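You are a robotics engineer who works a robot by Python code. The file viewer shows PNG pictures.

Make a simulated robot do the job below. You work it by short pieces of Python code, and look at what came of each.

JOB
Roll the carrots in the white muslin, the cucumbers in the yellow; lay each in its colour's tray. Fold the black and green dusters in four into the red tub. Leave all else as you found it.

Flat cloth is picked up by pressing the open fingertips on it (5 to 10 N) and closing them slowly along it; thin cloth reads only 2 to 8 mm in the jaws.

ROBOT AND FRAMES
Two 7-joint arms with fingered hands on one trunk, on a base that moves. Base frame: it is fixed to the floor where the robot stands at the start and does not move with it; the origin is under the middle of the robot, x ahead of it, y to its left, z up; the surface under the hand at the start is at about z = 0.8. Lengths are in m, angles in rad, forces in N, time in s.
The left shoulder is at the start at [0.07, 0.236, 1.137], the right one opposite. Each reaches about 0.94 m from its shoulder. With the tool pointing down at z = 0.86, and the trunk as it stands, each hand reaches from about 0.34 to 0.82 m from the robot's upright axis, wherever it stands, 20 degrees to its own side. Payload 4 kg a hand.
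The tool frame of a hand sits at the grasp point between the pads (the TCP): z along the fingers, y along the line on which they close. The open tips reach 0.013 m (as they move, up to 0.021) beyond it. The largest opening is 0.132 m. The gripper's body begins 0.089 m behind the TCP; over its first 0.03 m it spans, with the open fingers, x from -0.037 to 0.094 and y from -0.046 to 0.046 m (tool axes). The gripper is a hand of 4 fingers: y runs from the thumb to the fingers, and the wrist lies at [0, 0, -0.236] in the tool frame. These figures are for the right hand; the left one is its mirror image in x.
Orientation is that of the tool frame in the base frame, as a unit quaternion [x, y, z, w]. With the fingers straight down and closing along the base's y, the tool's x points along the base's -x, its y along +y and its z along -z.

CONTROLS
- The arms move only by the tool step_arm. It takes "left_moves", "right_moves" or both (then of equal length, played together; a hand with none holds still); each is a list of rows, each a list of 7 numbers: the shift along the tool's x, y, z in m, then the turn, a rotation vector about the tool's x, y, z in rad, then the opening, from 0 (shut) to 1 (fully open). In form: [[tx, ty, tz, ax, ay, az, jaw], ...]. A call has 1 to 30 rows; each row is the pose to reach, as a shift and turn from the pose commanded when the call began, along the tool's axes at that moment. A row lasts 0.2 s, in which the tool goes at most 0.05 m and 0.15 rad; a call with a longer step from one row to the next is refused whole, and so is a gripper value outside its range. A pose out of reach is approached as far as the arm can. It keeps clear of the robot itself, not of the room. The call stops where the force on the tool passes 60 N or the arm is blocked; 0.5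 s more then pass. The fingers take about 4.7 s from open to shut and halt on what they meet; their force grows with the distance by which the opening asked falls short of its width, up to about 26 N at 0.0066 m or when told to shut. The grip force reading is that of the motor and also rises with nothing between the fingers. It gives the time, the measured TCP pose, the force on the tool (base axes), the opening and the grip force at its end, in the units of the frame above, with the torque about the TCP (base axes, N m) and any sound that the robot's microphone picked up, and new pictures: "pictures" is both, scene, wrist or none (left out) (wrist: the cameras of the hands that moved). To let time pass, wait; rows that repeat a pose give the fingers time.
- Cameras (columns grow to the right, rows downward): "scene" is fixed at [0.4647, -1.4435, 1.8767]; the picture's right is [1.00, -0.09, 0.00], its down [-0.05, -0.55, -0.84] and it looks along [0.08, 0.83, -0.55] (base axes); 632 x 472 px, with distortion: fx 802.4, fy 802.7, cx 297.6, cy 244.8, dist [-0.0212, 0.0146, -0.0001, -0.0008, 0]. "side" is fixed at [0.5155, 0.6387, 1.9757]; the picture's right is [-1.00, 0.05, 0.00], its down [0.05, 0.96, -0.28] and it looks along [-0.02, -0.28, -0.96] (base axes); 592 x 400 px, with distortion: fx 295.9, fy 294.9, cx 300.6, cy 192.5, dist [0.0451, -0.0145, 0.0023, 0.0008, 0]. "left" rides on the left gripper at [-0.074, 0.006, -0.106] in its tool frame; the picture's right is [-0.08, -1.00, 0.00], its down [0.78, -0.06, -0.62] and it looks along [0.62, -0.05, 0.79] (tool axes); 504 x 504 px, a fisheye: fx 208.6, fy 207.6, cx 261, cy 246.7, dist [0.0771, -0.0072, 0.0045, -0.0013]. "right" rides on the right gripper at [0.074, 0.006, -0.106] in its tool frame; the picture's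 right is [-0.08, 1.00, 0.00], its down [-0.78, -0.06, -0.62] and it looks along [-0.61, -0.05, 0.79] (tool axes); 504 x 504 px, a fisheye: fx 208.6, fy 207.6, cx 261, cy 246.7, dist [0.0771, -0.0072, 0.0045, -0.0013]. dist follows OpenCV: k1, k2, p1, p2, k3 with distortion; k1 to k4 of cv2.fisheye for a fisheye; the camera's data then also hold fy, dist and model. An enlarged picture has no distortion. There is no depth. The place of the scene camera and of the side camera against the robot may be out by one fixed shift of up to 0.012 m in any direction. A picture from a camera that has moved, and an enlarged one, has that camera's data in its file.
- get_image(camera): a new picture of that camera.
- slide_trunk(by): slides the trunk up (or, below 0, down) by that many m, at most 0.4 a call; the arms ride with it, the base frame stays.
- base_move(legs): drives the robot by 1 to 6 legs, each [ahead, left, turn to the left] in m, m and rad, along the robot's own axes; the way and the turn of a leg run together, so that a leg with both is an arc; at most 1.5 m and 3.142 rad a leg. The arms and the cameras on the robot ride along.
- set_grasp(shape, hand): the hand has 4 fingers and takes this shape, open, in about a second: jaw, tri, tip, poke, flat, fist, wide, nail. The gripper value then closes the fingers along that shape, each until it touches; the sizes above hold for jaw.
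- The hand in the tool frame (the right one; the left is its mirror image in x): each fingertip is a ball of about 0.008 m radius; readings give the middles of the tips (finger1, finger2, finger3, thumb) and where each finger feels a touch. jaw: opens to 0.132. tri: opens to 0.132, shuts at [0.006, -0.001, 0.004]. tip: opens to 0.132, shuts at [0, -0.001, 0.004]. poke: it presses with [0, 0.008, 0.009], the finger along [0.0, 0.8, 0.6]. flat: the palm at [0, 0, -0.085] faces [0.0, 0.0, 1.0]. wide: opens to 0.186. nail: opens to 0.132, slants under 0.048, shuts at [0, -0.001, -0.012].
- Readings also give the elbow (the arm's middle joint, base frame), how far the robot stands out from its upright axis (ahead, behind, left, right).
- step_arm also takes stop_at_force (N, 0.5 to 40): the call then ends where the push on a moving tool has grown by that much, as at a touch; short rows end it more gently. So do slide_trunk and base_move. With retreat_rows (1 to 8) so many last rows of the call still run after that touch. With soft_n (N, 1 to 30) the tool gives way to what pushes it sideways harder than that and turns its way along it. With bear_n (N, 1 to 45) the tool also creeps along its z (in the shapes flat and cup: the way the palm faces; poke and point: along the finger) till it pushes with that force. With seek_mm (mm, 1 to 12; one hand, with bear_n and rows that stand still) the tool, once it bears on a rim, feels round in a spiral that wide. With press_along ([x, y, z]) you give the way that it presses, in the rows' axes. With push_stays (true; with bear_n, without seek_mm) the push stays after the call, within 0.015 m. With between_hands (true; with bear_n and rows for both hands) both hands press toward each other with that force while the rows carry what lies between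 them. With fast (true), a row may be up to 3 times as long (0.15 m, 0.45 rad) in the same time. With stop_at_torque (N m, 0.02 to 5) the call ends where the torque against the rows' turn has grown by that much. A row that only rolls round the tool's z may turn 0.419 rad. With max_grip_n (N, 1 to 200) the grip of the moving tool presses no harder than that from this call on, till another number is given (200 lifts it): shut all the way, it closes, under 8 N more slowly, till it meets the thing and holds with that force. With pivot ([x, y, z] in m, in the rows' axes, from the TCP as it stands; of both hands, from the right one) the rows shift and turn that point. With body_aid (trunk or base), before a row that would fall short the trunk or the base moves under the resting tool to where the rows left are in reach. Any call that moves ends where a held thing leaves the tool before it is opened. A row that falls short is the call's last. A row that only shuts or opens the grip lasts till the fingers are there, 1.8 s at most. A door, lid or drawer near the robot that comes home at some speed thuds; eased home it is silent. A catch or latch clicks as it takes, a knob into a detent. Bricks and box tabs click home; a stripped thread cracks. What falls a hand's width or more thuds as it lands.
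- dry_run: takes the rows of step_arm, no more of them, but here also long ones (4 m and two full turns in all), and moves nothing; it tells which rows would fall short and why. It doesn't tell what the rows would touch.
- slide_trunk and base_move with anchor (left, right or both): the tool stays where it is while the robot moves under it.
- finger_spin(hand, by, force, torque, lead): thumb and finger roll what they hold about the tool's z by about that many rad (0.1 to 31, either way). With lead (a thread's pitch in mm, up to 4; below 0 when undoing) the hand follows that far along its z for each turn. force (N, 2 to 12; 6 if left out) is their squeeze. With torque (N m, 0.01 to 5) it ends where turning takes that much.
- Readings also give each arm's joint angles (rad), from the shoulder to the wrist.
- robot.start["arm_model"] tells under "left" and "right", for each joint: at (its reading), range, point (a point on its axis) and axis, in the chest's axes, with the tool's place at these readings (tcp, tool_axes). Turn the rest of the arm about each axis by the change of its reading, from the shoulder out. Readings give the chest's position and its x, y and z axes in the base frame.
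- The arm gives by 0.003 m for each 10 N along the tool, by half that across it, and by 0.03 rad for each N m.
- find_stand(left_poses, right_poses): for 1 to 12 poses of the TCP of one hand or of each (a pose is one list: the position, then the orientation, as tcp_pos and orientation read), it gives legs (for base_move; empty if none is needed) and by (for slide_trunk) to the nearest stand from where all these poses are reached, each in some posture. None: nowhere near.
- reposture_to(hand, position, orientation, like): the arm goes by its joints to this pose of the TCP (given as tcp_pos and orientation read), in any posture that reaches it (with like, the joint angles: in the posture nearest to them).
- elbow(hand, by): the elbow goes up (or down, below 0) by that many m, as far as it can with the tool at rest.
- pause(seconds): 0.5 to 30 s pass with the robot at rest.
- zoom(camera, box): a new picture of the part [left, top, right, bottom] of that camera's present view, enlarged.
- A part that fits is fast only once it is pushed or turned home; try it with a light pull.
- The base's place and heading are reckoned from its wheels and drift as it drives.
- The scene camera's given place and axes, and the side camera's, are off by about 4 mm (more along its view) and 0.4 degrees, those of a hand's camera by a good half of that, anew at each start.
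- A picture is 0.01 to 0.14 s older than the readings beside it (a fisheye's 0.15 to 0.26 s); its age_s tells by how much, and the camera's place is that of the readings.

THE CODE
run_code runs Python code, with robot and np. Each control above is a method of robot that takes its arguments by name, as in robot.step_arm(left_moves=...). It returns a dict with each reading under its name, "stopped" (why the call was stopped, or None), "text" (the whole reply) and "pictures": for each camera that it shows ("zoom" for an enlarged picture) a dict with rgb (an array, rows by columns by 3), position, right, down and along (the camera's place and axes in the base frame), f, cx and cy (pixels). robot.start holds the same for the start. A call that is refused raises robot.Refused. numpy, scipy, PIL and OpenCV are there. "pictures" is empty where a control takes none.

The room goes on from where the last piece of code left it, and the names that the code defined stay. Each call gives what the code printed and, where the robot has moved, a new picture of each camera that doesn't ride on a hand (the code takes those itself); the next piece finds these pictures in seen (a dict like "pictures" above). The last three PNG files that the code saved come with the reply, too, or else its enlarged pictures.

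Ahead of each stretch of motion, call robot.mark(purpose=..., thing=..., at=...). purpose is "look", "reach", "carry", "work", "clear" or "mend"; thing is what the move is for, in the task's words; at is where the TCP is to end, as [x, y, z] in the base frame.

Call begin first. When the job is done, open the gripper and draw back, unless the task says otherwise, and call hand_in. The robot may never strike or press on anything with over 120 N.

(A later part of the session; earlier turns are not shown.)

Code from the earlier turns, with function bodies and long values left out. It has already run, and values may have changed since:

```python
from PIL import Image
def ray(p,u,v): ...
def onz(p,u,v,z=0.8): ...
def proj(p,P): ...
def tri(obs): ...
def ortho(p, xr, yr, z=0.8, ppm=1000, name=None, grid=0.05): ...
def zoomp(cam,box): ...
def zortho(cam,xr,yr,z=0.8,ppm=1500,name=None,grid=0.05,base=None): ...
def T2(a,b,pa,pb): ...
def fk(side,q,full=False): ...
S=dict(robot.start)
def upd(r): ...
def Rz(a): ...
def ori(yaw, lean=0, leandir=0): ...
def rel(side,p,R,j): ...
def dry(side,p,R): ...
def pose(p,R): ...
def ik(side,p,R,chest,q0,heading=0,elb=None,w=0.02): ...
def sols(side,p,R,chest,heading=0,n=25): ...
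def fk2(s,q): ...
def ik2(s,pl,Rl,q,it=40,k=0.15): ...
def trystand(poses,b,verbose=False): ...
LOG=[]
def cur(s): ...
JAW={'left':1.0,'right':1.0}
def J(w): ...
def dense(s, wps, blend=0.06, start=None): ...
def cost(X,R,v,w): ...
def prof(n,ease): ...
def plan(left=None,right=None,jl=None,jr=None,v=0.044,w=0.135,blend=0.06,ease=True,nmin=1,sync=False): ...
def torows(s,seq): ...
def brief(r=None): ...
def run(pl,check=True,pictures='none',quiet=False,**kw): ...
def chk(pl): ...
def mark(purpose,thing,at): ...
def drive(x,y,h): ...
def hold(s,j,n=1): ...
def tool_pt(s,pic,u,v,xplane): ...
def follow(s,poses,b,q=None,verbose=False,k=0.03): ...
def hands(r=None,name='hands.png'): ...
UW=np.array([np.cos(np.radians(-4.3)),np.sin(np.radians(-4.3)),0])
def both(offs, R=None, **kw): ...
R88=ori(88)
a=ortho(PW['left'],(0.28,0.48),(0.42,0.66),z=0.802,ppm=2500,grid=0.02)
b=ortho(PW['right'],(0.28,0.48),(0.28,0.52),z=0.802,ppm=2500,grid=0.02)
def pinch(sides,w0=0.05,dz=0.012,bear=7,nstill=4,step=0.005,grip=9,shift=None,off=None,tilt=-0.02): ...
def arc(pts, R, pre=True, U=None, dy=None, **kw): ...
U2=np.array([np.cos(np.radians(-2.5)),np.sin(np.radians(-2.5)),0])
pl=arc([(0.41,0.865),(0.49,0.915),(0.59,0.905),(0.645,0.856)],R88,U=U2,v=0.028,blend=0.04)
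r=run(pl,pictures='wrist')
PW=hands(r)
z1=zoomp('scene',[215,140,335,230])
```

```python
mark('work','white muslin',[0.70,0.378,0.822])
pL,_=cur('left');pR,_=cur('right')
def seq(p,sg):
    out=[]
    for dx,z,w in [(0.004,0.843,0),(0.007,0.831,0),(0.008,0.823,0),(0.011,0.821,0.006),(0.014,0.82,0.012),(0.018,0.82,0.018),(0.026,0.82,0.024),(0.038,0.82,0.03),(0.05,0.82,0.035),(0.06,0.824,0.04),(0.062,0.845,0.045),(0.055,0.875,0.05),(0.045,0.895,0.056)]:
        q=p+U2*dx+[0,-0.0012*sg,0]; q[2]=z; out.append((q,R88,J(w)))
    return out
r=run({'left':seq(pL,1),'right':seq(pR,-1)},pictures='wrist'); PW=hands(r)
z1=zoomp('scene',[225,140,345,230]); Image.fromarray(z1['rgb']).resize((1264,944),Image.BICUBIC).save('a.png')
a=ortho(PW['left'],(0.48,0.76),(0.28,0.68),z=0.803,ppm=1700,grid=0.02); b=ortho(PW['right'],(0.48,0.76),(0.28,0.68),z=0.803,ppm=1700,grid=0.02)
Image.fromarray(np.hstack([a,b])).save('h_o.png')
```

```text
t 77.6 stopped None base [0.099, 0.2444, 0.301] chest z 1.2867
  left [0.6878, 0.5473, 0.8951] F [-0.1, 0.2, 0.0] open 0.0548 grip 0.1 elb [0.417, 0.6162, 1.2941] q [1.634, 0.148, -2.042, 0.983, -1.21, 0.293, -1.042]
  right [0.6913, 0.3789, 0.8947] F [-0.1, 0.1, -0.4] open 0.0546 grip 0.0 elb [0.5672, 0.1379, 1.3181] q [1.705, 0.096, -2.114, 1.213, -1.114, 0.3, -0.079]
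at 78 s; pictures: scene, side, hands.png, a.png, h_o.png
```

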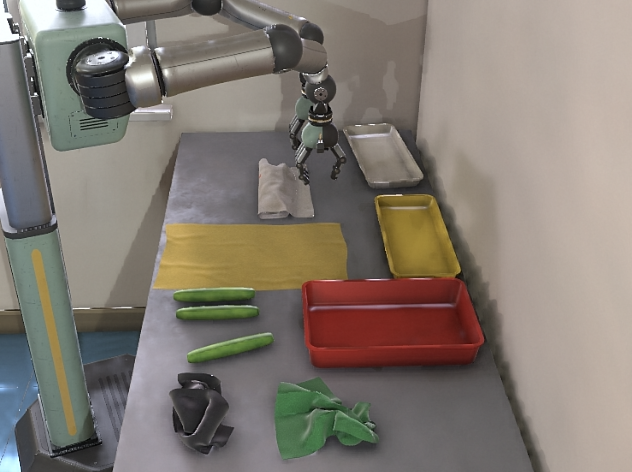

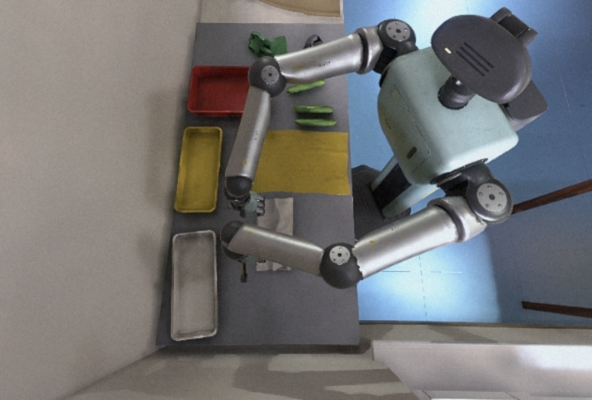

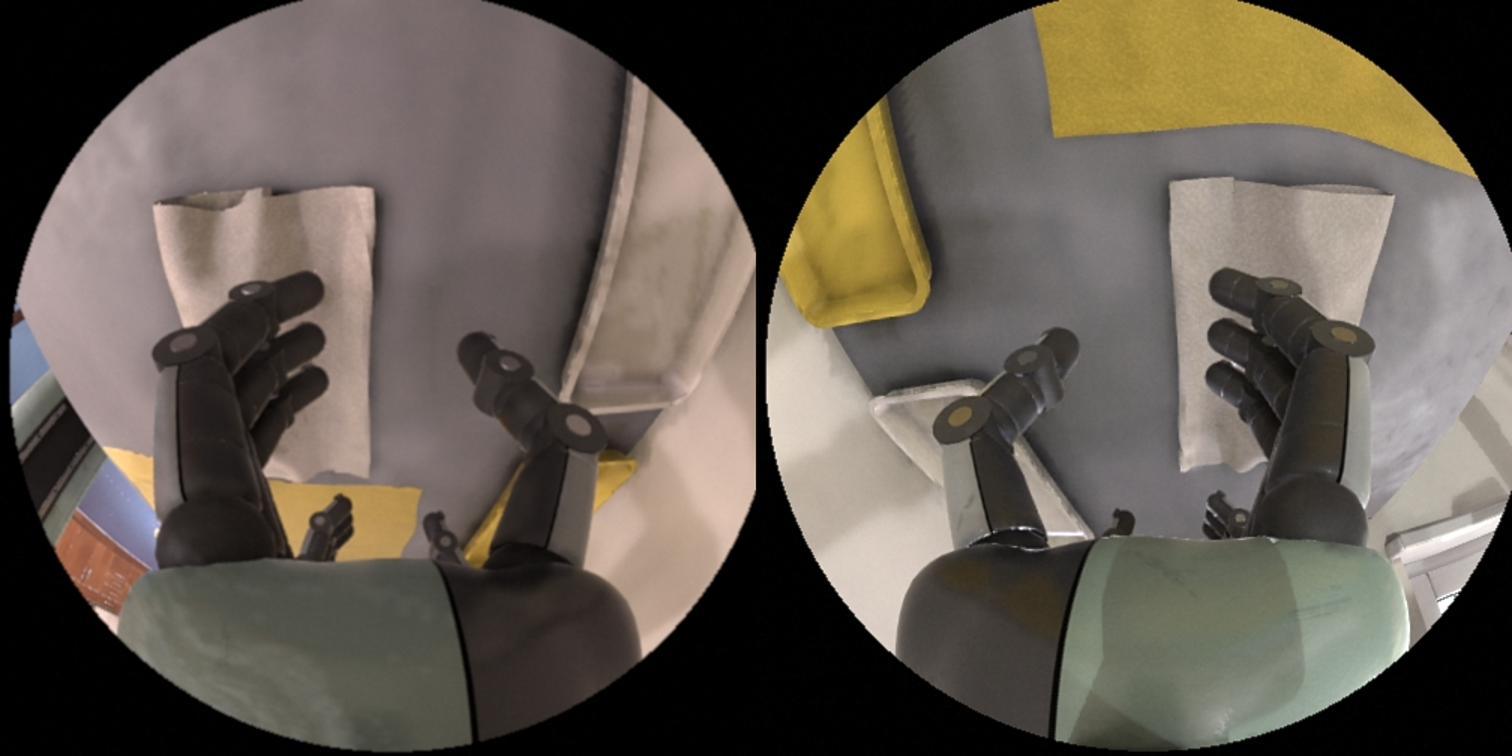

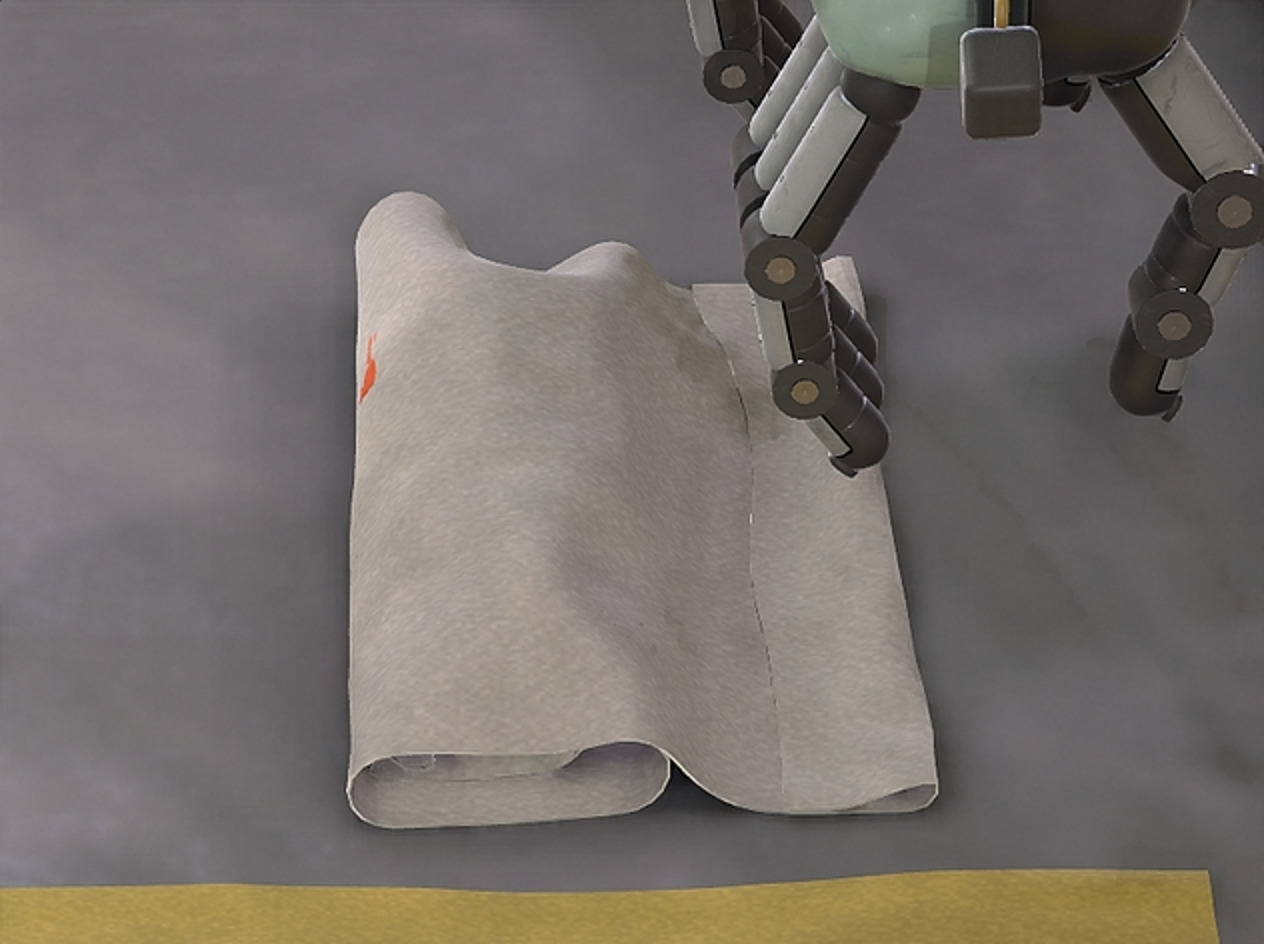

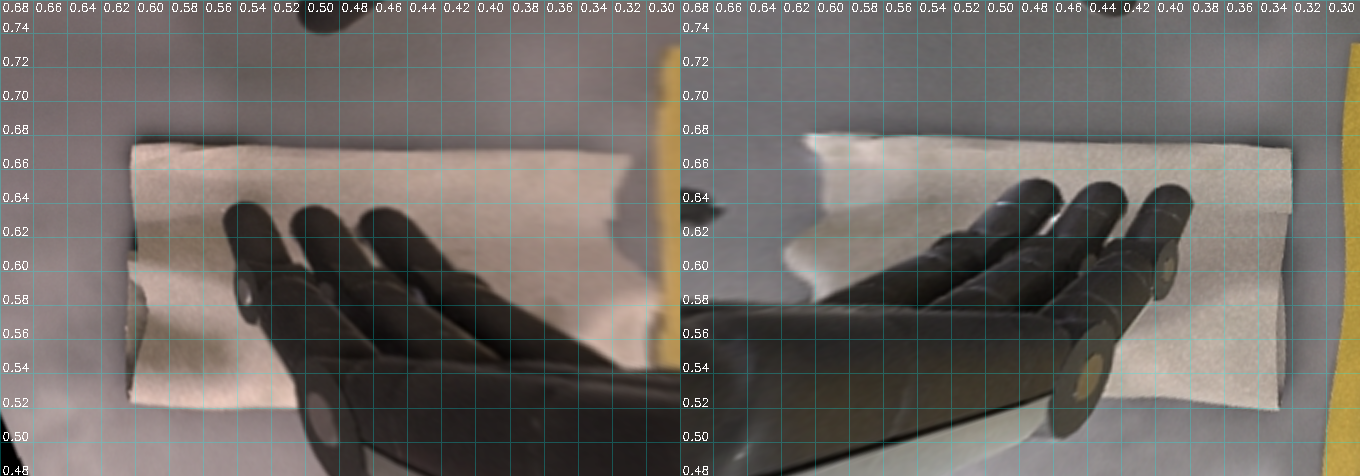

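```python
for n,uv,z in [('near end',(348,795),0.811),('far inner',(668,770),0.815),('hem edge R',(783,805),0.804),('fold',(937,797),0.806),('hem edge mid',(752,520),0.806),('near mid',(353,480),0.818),('near L',(356,245),0.818)]:
    print(n,onz(z1,uv[0]/2,uv[1]/2,z))
RY=ori(85.5)
LY=[([0.69,0.235,0.817],RY),([0.5,0.25,0.86],RY),([0.345,0.26,0.817],RY),([0.48,0.25,0.93],RY),([0.69,0.235,0.82],RY)]
RYP=[([0.678,0.06,0.817],RY),([0.49,0.075,0.86],RY),([0.333,0.085,0.817],RY),([0.47,0.075,0.93],RY),([0.68,0.06,0.82],RY)]
out=[]
for bx in(0.08,0.11,0.14,0.17):
  for by in(0.16,0.2):
    for bz in(1.287,1.34,1.39):
      for h in (-8,-3):
        b=(bx,by,bz,h);l=follow('left',LY,b);rr=follow('right',RYP,b);out.append((b,l[0],rr[0]))
for o in sorted(out,key=lambda o:-min(o[1],o[2]))[:30]:print(o[0],np.round(o[1:],3))
for b in [(0.14,0.2,1.287,-8),(0.17,0.2,1.287,-8),(0.2,0.22,1.287,-8),(0.24,0.24,1.287,-8)]:
    print(b,[round(float(follow('left',[([0.75,0.55,0.9],ori(90,l/2,0)),([0.90,0.63,0.835],ori(93,l,0))],b)[0]),3) for l in(0,10,20,30)])
```

```text
near end [0.525 0.321 0.811]
far inner [0.603 0.319 0.815]
hem edge R [0.631 0.318 0.804]
fold [0.669 0.315 0.806]
hem edge mid [0.636 0.457 0.806]
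near mid [0.533 0.466 0.818]
near L [0.541 0.597 0.818]
(0.08, 0.16, 1.34, -3) [0.281 0.302]
(0.11, 0.2, 1.39, -3) [0.278 0.301]
(0.08, 0.2, 1.39, -3) [0.277 0.309]
(0.08, 0.2, 1.39, -8) [0.274 0.297]
(0.08, 0.2, 1.34, -3) [0.273 0.307]
(0.08, 0.16, 1.39, -3) [0.273 0.311]
(0.11, 0.2, 1.39, -8) [0.272 0.307]
(0.08, 0.16, 1.34, -8) [0.272 0.291]
(0.11, 0.16, 1.39, -3) [0.27  0.305]
(0.14, 0.2, 1.39, -3) [0.269 0.29 ]
(0.14, 0.2, 1.39, -8) [0.269 0.299]
(0.08, 0.2, 1.34, -8) [0.269 0.316]
(0.14, 0.16, 1.39, -3) [0.266 0.291]
(0.11, 0.16, 1.39, -8) [0.262 0.31 ]
(0.11, 0.16, 1.34, -3) [0.258 0.275]
(0.14, 0.16, 1.39, -8) [0.257 0.294]
(0.17, 0.16, 1.39, -3) [0.262 0.253]
(0.11, 0.2, 1.34, -3) [0.253 0.279]
(0.11, 0.2, 1.34, -8) [0.246 0.291]
(0.17, 0.2, 1.39, -3) [0.24  0.264]
(0.17, 0.2, 1.39, -8) [0.236 0.289]
(0.11, 0.16, 1.34, -8) [0.233 0.284]
(0.14, 0.2, 1.34, -3) [0.231 0.234]
(0.14, 0.16, 1.34, -3) [0.23  0.245]
(0.14, 0.2, 1.34, -8) [0.222 0.26 ]
(0.17, 0.16, 1.39, -8) [0.211 0.259]
(0.08, 0.2, 1.287, -8) [0.193 0.242]
(0.08, 0.2, 1.287, -3) [0.244 0.191]
(0.08, 0.16, 1.287, -3) [0.179 0.252]
(0.14, 0.16, 1.34, -8) [0.174 0.256]
(0.14, 0.2, 1.287, -8) [-0.164, 0.178, 0.36, 0.423]
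(0.17, 0.2, 1.287, -8) [-0.058, 0.296, 0.347, 0.409]
(0.2, 0.22, 1.287, -8) [0.245, 0.284, 0.33, 0.387]
(0.24, 0.24, 1.287, -8) [0.235, 0.267, 0.307, 0.358]
at 78 s; pictures: none, as the robot has not moved
```

```python
mark('reach','white muslin roll',[0.569,0.472,0.865])
pl=plan(left=[([0.60,0.50,0.895],ori(87.5)),([0.569,0.472,0.865],None)],right=[([0.62,0.24,0.93],ori(65)),([0.46,0.15,0.94],ori(25))],jl=J(0.092),jr=J(0.046),blend=0.04)
r=run(pl,pictures='wrist'); PW=hands(r)
z1=zoomp('scene',[225,140,345,230]); Image.fromarray(z1['rgb']).resize((1264,944),Image.BICUBIC).save('a.png')
ortho(PW['left'],(0.48,0.72),(0.32,0.64),z=0.81,ppm=2500,grid=0.02,name='h_o.png');
```

```text
t 81.0 stopped None base [0.099, 0.2445, 0.301] chest z 1.2857
  left [0.5685, 0.4715, 0.8649] F [-0.2, -0.1, 0.2] open 0.0898 grip 0.1 elb [0.3918, 0.6672, 1.2858] q [1.606, 0.316, -1.963, 1.609, -1.189, 0.016, -0.627]
  right [0.461, 0.1489, 0.9399] F [-0.2, 0.3, -0.1] open 0.046 grip 0.1 elb [0.5469, -0.1159, 1.29] q [1.609, 0.855, -1.754, 2.519, -1.461, -0.105, 1.525]
at 81 s; pictures: scene, side, hands.png, a.png, h_o.png
```

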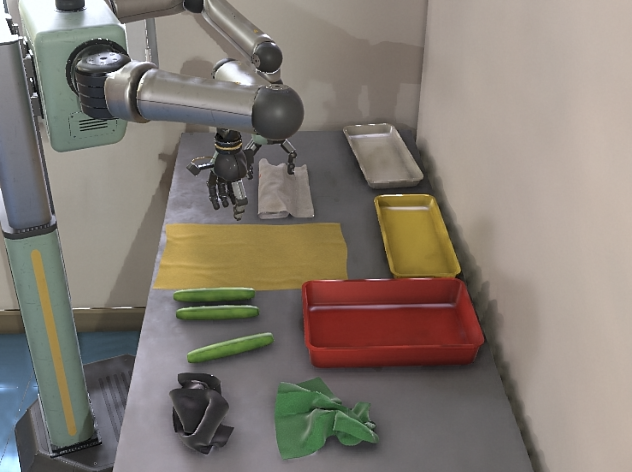

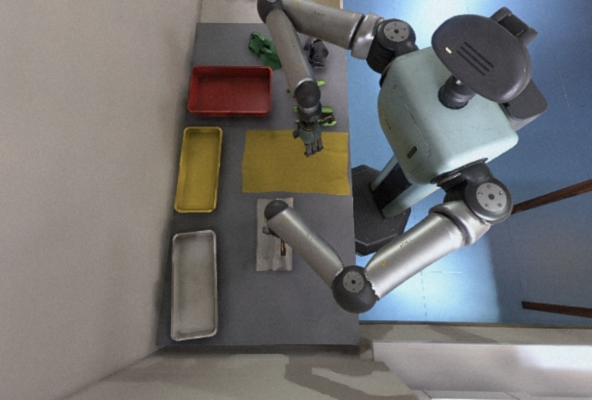

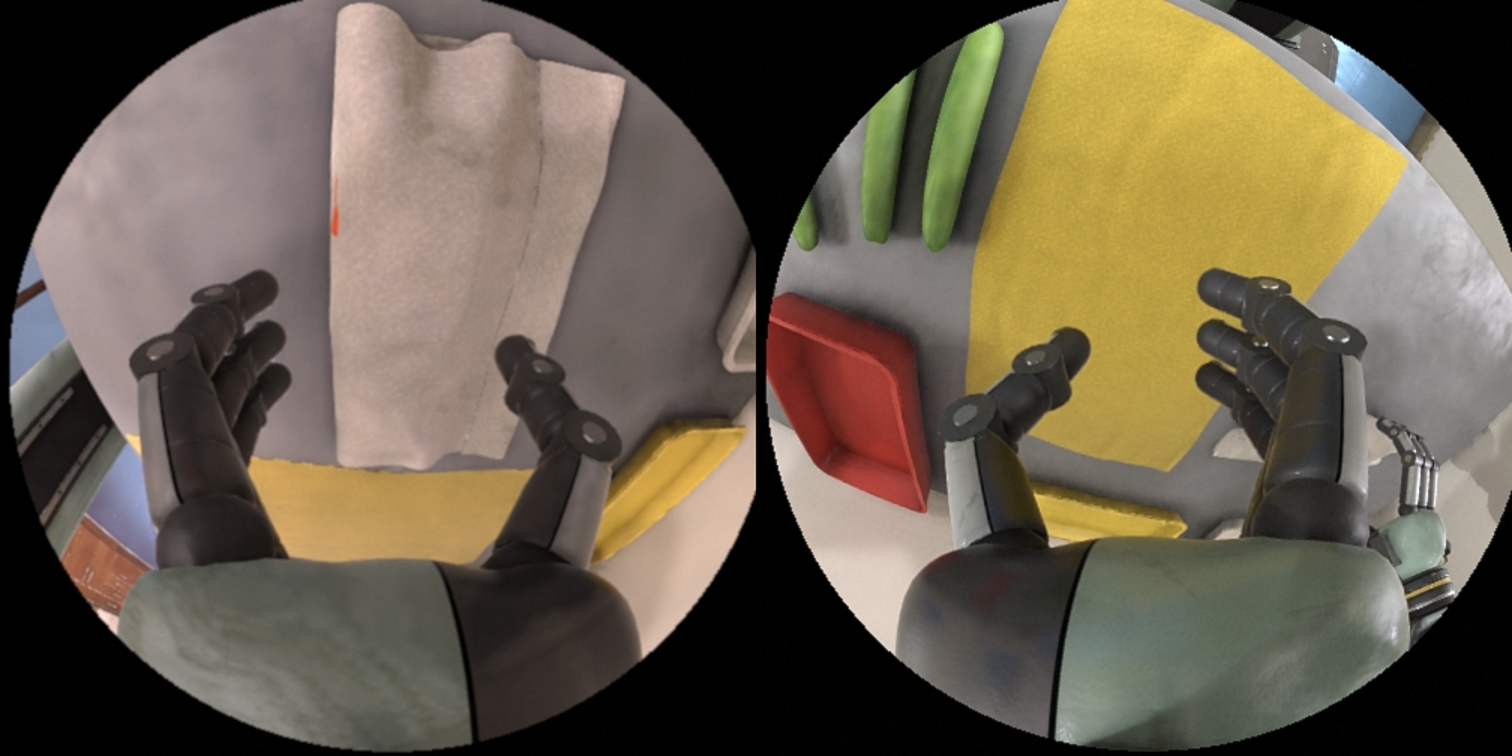

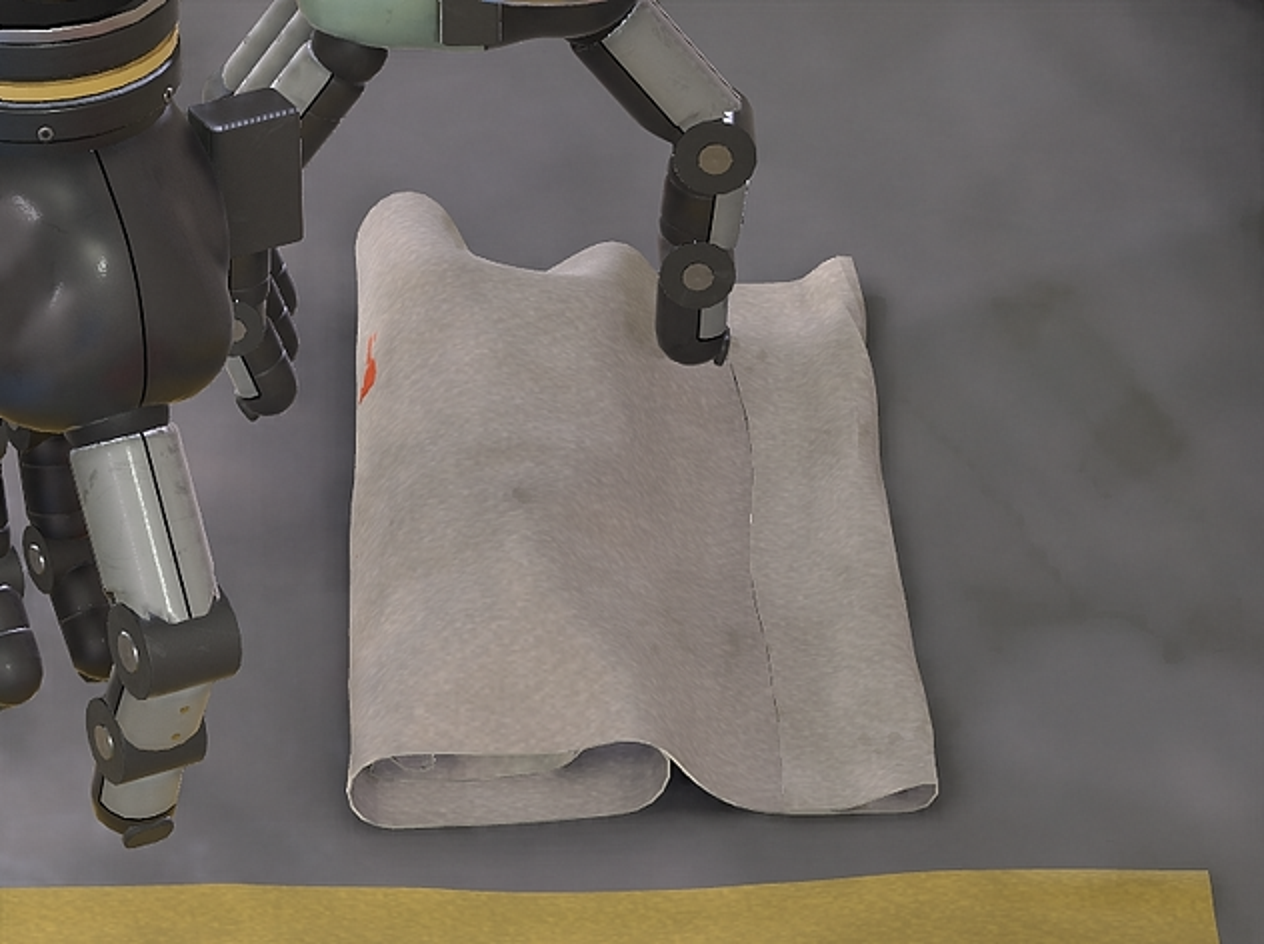

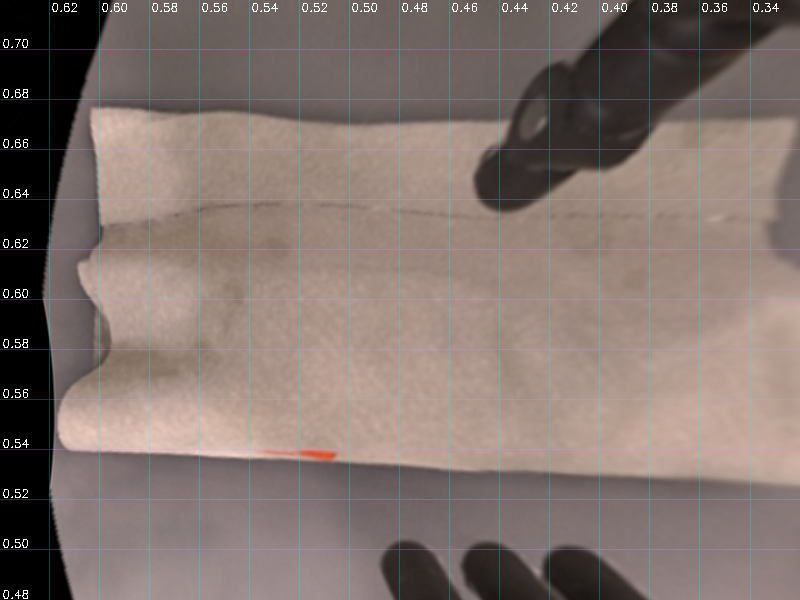

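```python
mark('reach','white muslin roll',[0.569,0.472,0.817])
r=run(plan(left=[([0.569,0.472,0.817],ori(87.5))],jl=J(0.088),v=0.015),quiet=False)
p,R=cur('left')
r=run({'left':[(p,R,J(0.088-0.0055*k)) for k in range(1,8)]+[(p,R,0.0)]},max_grip_n=12,check=False,pictures='wrist')
print(S['left_fingertips'],S.get('left_touch'))
PW=hands(r)
z1=zoomp('scene',[225,140,345,230]); Image.fromarray(z1['rgb']).resize((1264,944),Image.BICUBIC).save('a.png')
```

```text
t 82.4 stopped None base [0.099, 0.2445, 0.301] chest z 1.2857
  left [0.5701, 0.4718, 0.8173] F [0.2, 0.1, 0.2] open 0.0901 grip 0.0 elb [0.395, 0.6601, 1.2559] q [1.52, 0.291, -2.0, 1.522, -1.121, -0.023, -0.682]
  right [0.4612, 0.149, 0.9399] F [-0.3, 0.2, -0.1] open 0.046 grip 0.1 elb [0.5469, -0.1159, 1.29] q [1.611, 0.855, -1.754, 2.519, -1.461, -0.105, 1.524]
t 85.2 stopped None base [0.099, 0.2445, 0.301] chest z 1.2857
  left [0.5697, 0.4718, 0.8173] F [-0.2, -0.2, 0.3] open 0.069 grip 11.8 elb [0.395, 0.6601, 1.2559] q [1.52, 0.291, -2.0, 1.522, -1.121, -0.023, -0.681]
  right [0.4612, 0.1489, 0.9399] F [-0.2, 0.2, -0.1] open 0.046 grip 0.0 elb [0.5469, -0.1159, 1.29] q [1.611, 0.855, -1.754, 2.519, -1.461, -0.105, 1.524]
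[[-0.0229, 0.0432, 0.0051], [0.0003, 0.0405, 0.0042], [0.0237, 0.0408, 0.0051], [0.0, -0.0452, 0.0034]] [[-0.0243, 0.0357, 0.0043], [-0.0001, 0.0347, 0.004], None, [0.0, -0.0365, 0.0048]]
at 85 s; pictures: scene, side, hands.png, a.png
```

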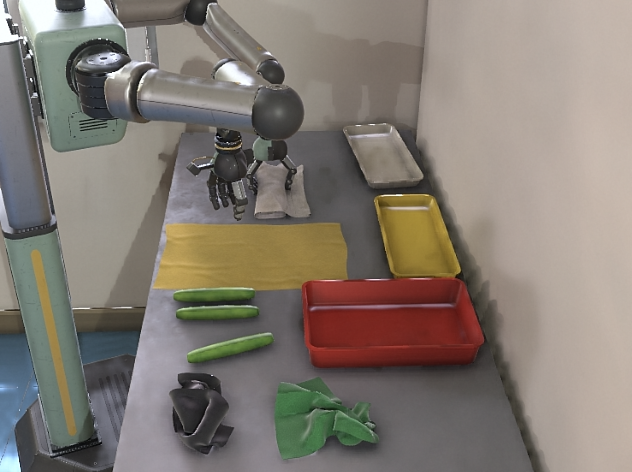

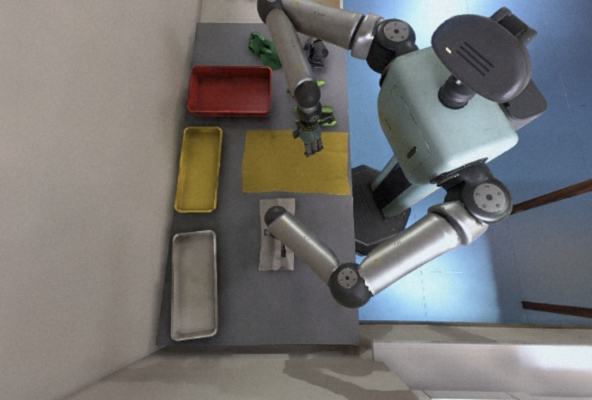

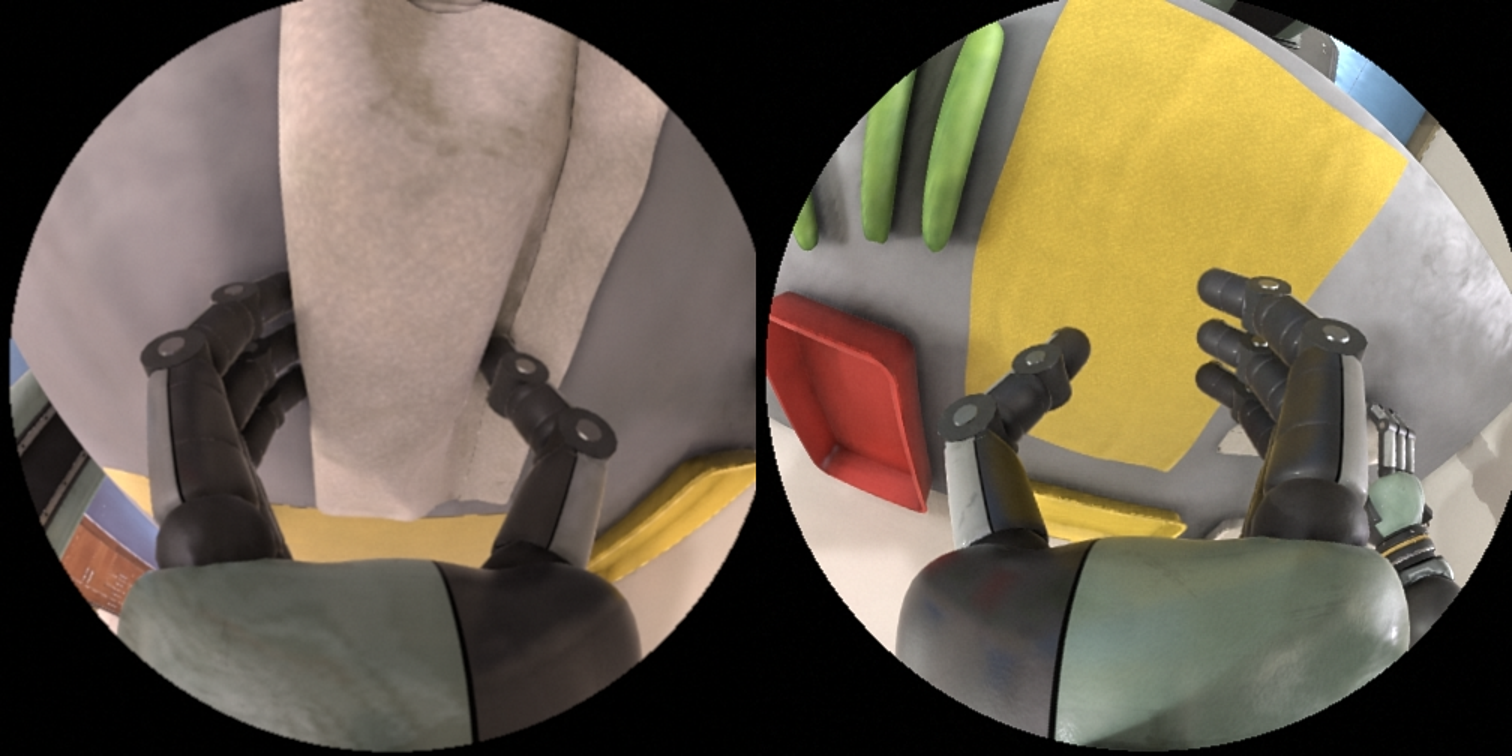

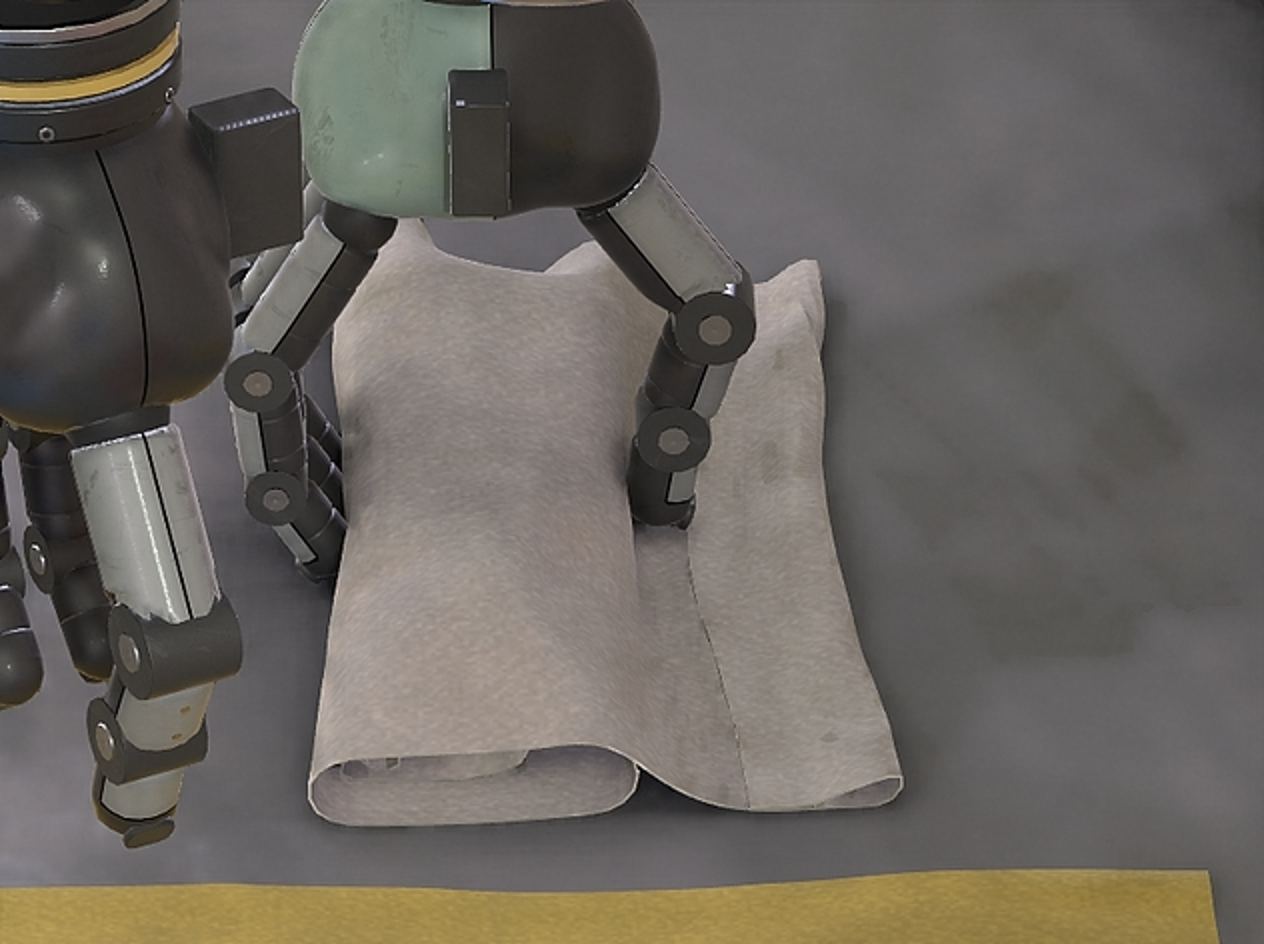

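```python
mark('carry','white muslin roll',[0.58,0.475,0.915])
r=run(plan(left=[([0.571,0.472,0.85],None),([0.58,0.475,0.915],None)],v=0.014),pictures='wrist')
print(S['left_fingertips'],S.get('left_touch'))
PW=hands(r)
z1=zoomp('scene',[225,125,345,215]); Image.fromarray(z1['rgb']).resize((1264,944),Image.BICUBIC).save('a.png')
```

```text
t 86.6 stopped stopped in row 6 (left hand): the held thing left the tool; the commanded pose is now the measured one base [0.099, 0.2445, 0.301] chest z 1.2857
  left [0.5741, 0.4732, 0.8754] F [-0.1, 0.0, 0.1] open 0.0374 grip 0.1 elb [0.3909, 0.6691, 1.2892] q [1.614, 0.323, -1.941, 1.595, -1.208, 0.037, -0.646]
  right [0.4611, 0.1488, 0.9399] F [-0.2, 0.2, -0.2] open 0.046 grip 0.1 elb [0.5469, -0.1159, 1.29] q [1.611, 0.855, -1.754, 2.519, -1.461, -0.105, 1.524]
[[-0.023, 0.0264, 0.005], [0.0002, 0.027, 0.0049], [0.023, 0.0272, 0.0051], [-0.0003, -0.0256, 0.0036]] [[-0.0243, 0.0357, 0.0043], [-0.0001, 0.0347, 0.004], None, [0.0, -0.0365, 0.0048]]
at 87 s; pictures: scene, side, hands.png, a.png
```

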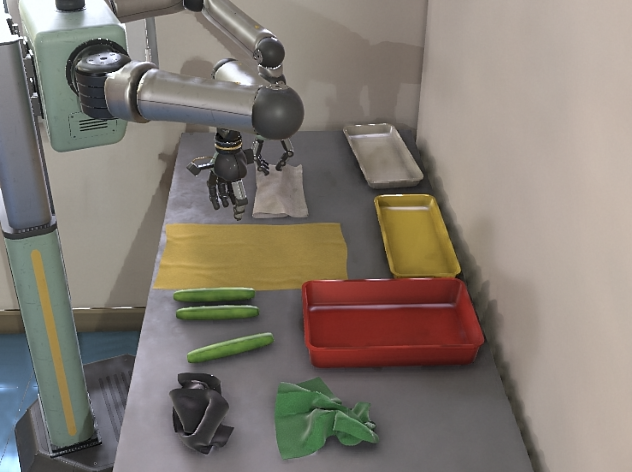

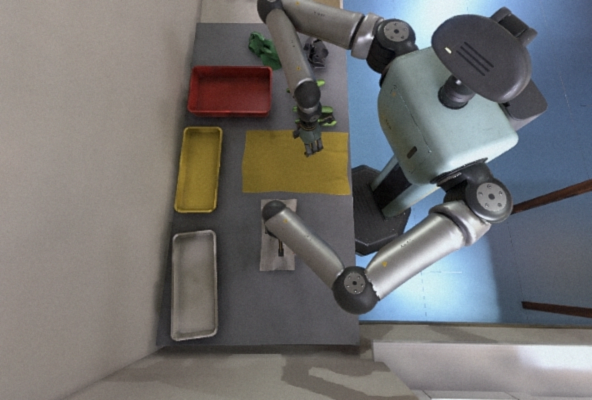

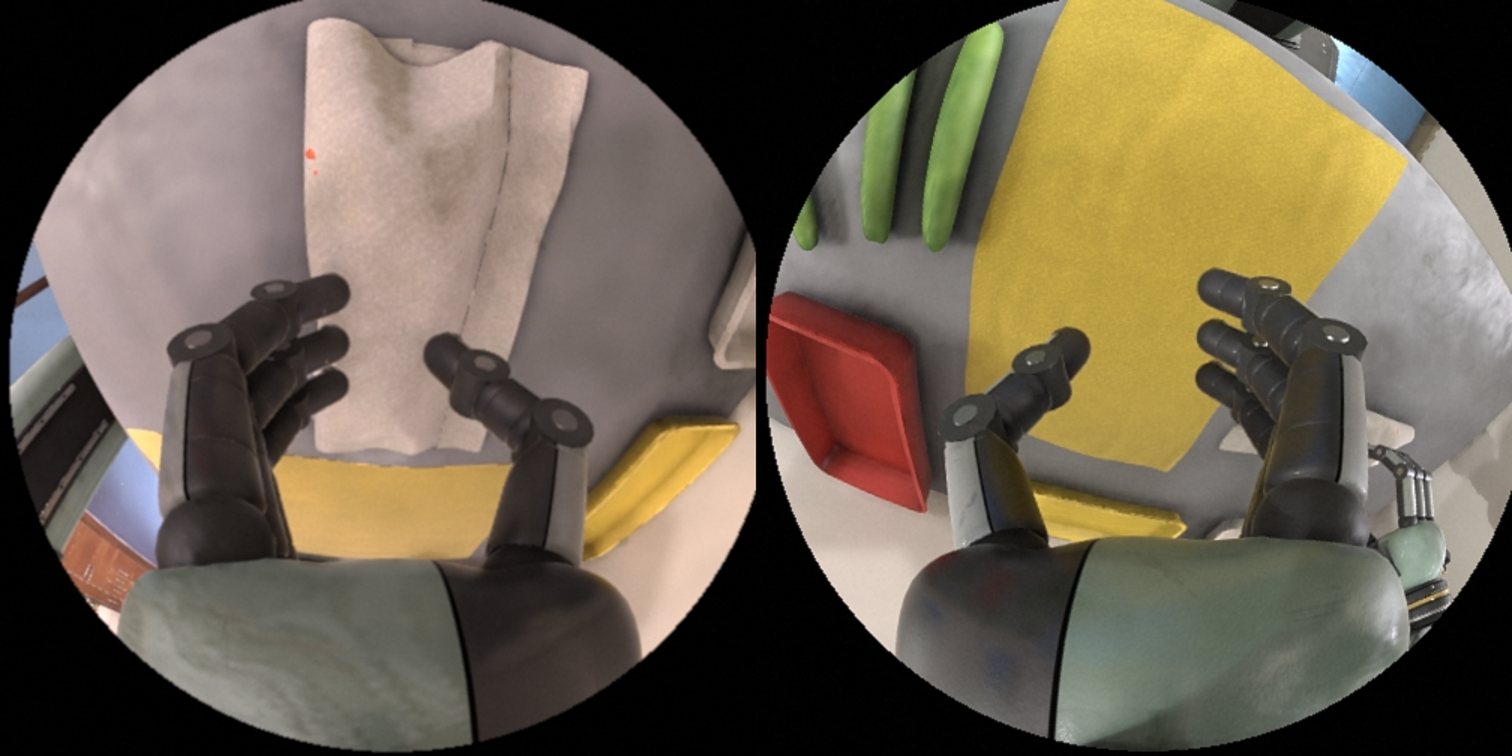

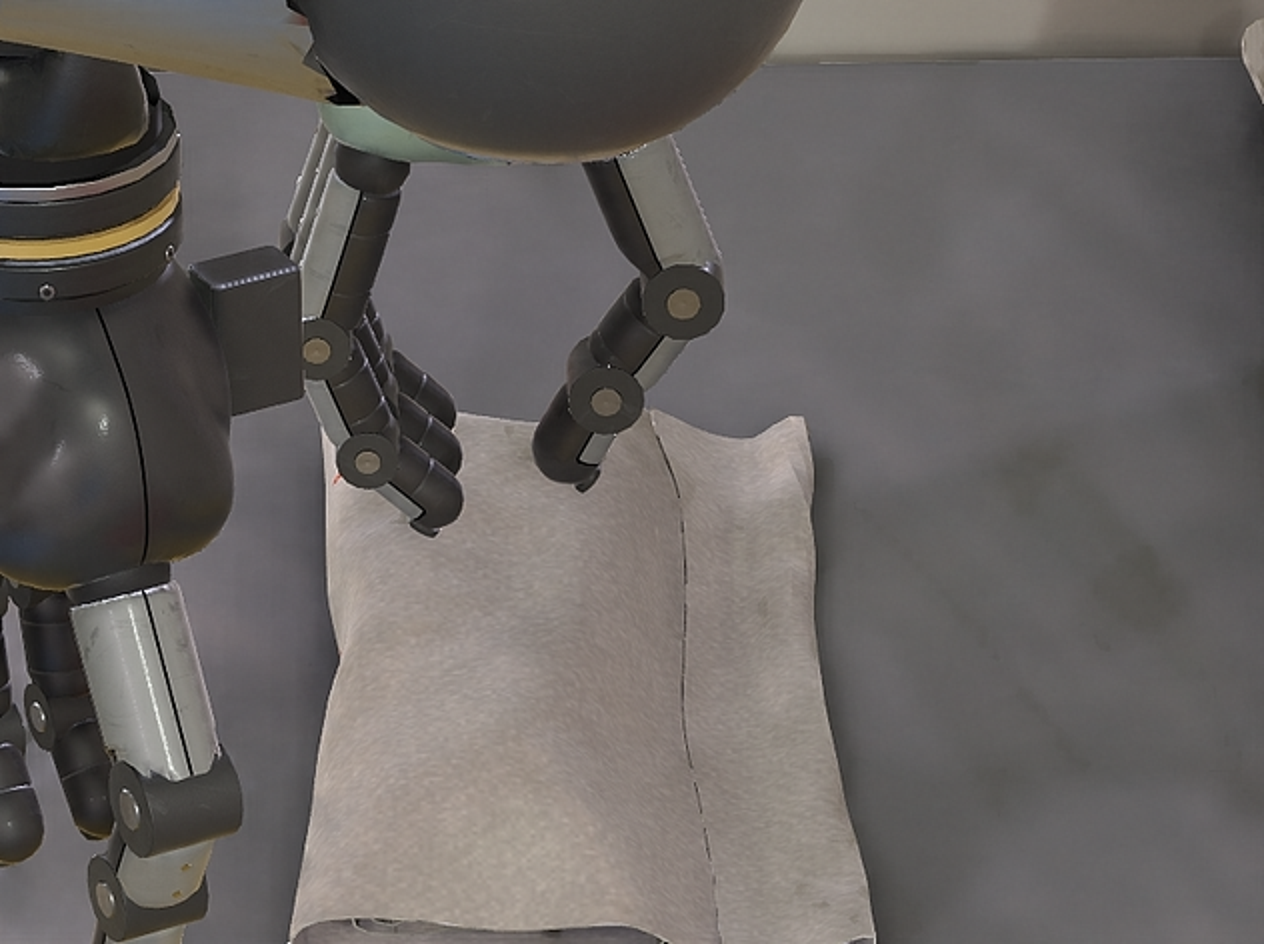

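```python
for k in('left_touch','right_touch'): S.pop(k,None)
def upd(r):
    for k in('left_touch','right_touch','left_mean force','right_mean force'): S.pop(k,None)
    for k,v in r.items():
        if k not in('pictures',): S[k]=v
    return r
ortho(PW['left'],(0.48,0.72),(0.32,0.64),z=0.812,ppm=2500,grid=0.02,name='h_o.png')
z1=zoomp('scene',[235,150,335,225]); Image.fromarray(z1['rgb']).resize((1264,944),Image.BICUBIC).save('a.png')
```

```text
at 88 s; pictures: h_o.png, a.png
```

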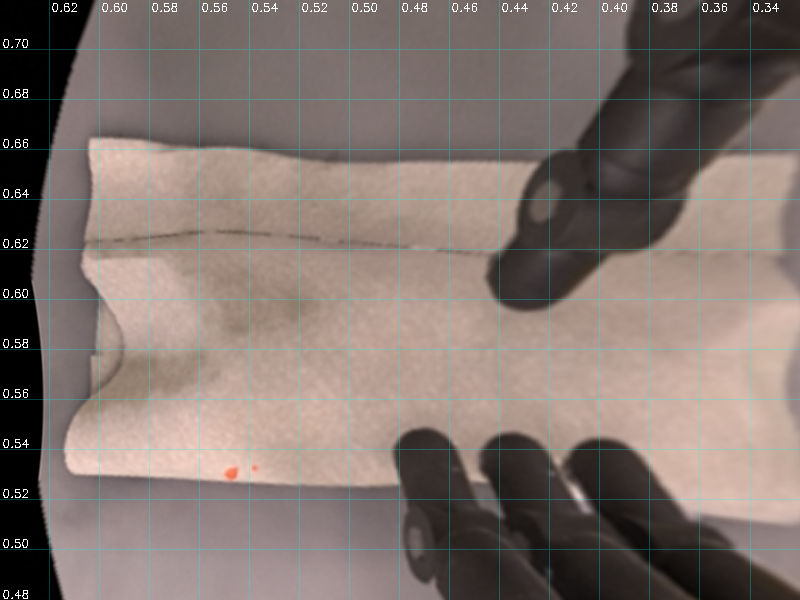

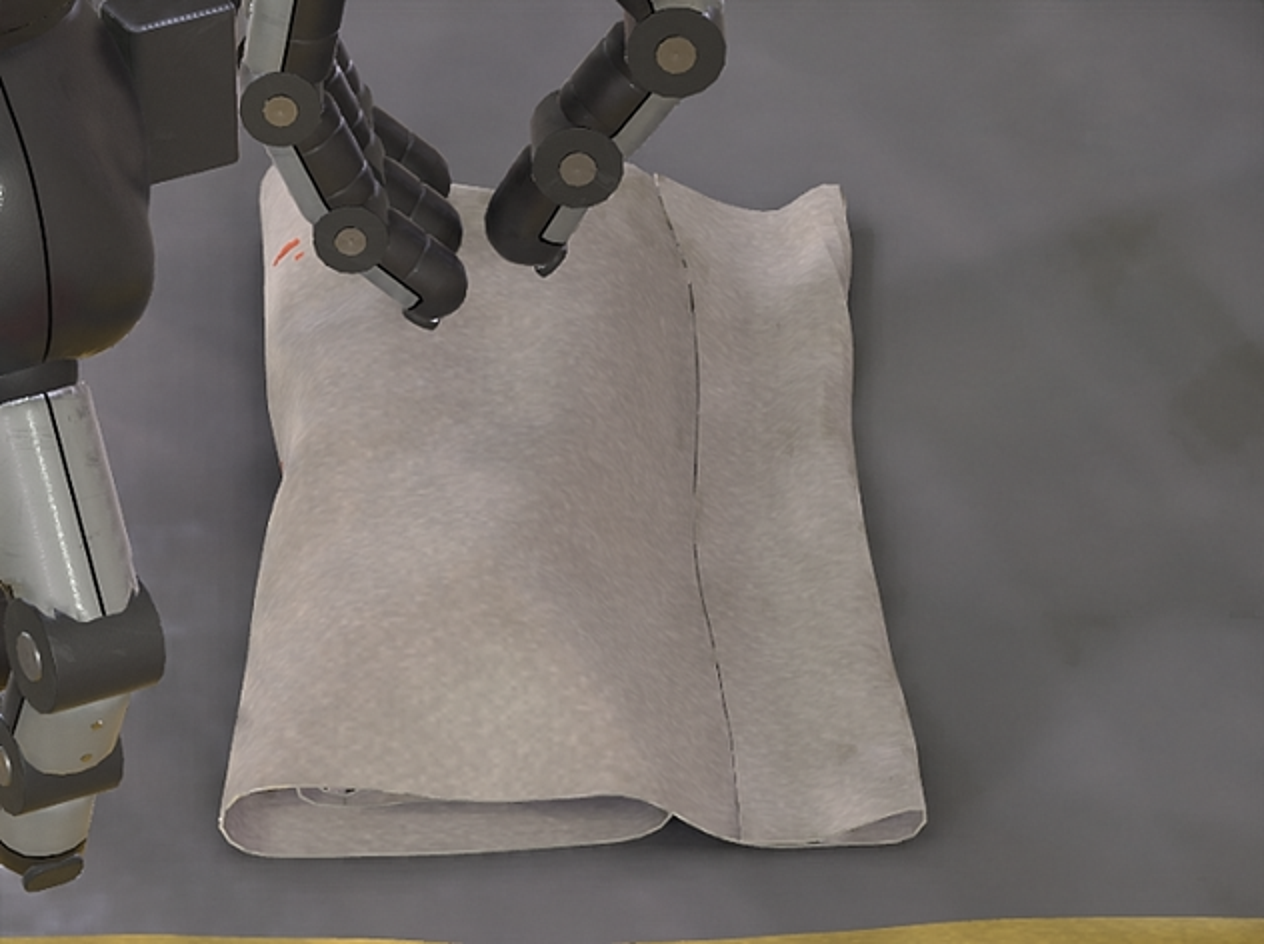

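```python
mark('mend','white muslin roll',[0.567,0.472,0.814])
pl=plan(left=[([0.569,0.472,0.85],ori(87.5)),([0.567,0.472,0.82],None)],jl=J(0.092),v=0.006,ease=False,nmin=12)
r=run(pl,quiet=True)
def scoop(s,w0,w1,bear=5,grip=20,dz=0.004,nstill=3):
    n=int(np.ceil((w0-w1)/0.005))
    rows=[[0,0,dz,-0.01,0,0,J(w0)]]*nstill+[[0,0,dz,-0.01,0,0,J(w0-(w0-w1)*(k+1)/n)] for k in range(n)]
    JAW[s]=J(w1)
    r=upd(robot.step_arm(**{s+'_moves':[list(map(float,x)) for x in rows]},bear_n=bear,max_grip_n=grip,pictures='wrist')); LOG.append(r['text']); brief()
    print(S[s+'_fingertips'],S.get(s+'_touch')); return r
r=scoop('left',0.092,0.028)
PW=hands(r)
z1=zoomp('scene',[235,150,335,225]); Image.fromarray(z1['rgb']).resize((1264,944),Image.BICUBIC).save('a.png')
```

```text
t 94.9 stopped None base [0.099, 0.2444, 0.301] chest z 1.2857
  left [0.5676, 0.4718, 0.815] F [-0.4, -0.5, 4.2] open 0.0283 grip 5.2 elb [0.395, 0.6589, 1.2518] q [1.51, 0.29, -1.991, 1.52, -1.134, -0.037, -0.691]
  right [0.461, 0.1488, 0.9399] F [-0.2, 0.2, -0.2] open 0.046 grip 0.0 elb [0.5469, -0.1159, 1.29] q [1.611, 0.855, -1.754, 2.517, -1.461, -0.105, 1.524]
[[-0.0232, 0.0209, 0.0051], [-0.0001, 0.0229, 0.0054], [0.0232, 0.025, 0.0047], [-0.0001, -0.0191, 0.0025]] [None, [0.0032, 0.0204, 0.0097], [0.0263, 0.0217, 0.0101], None]
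at 95 s; pictures: scene, side, hands.png, a.png
```

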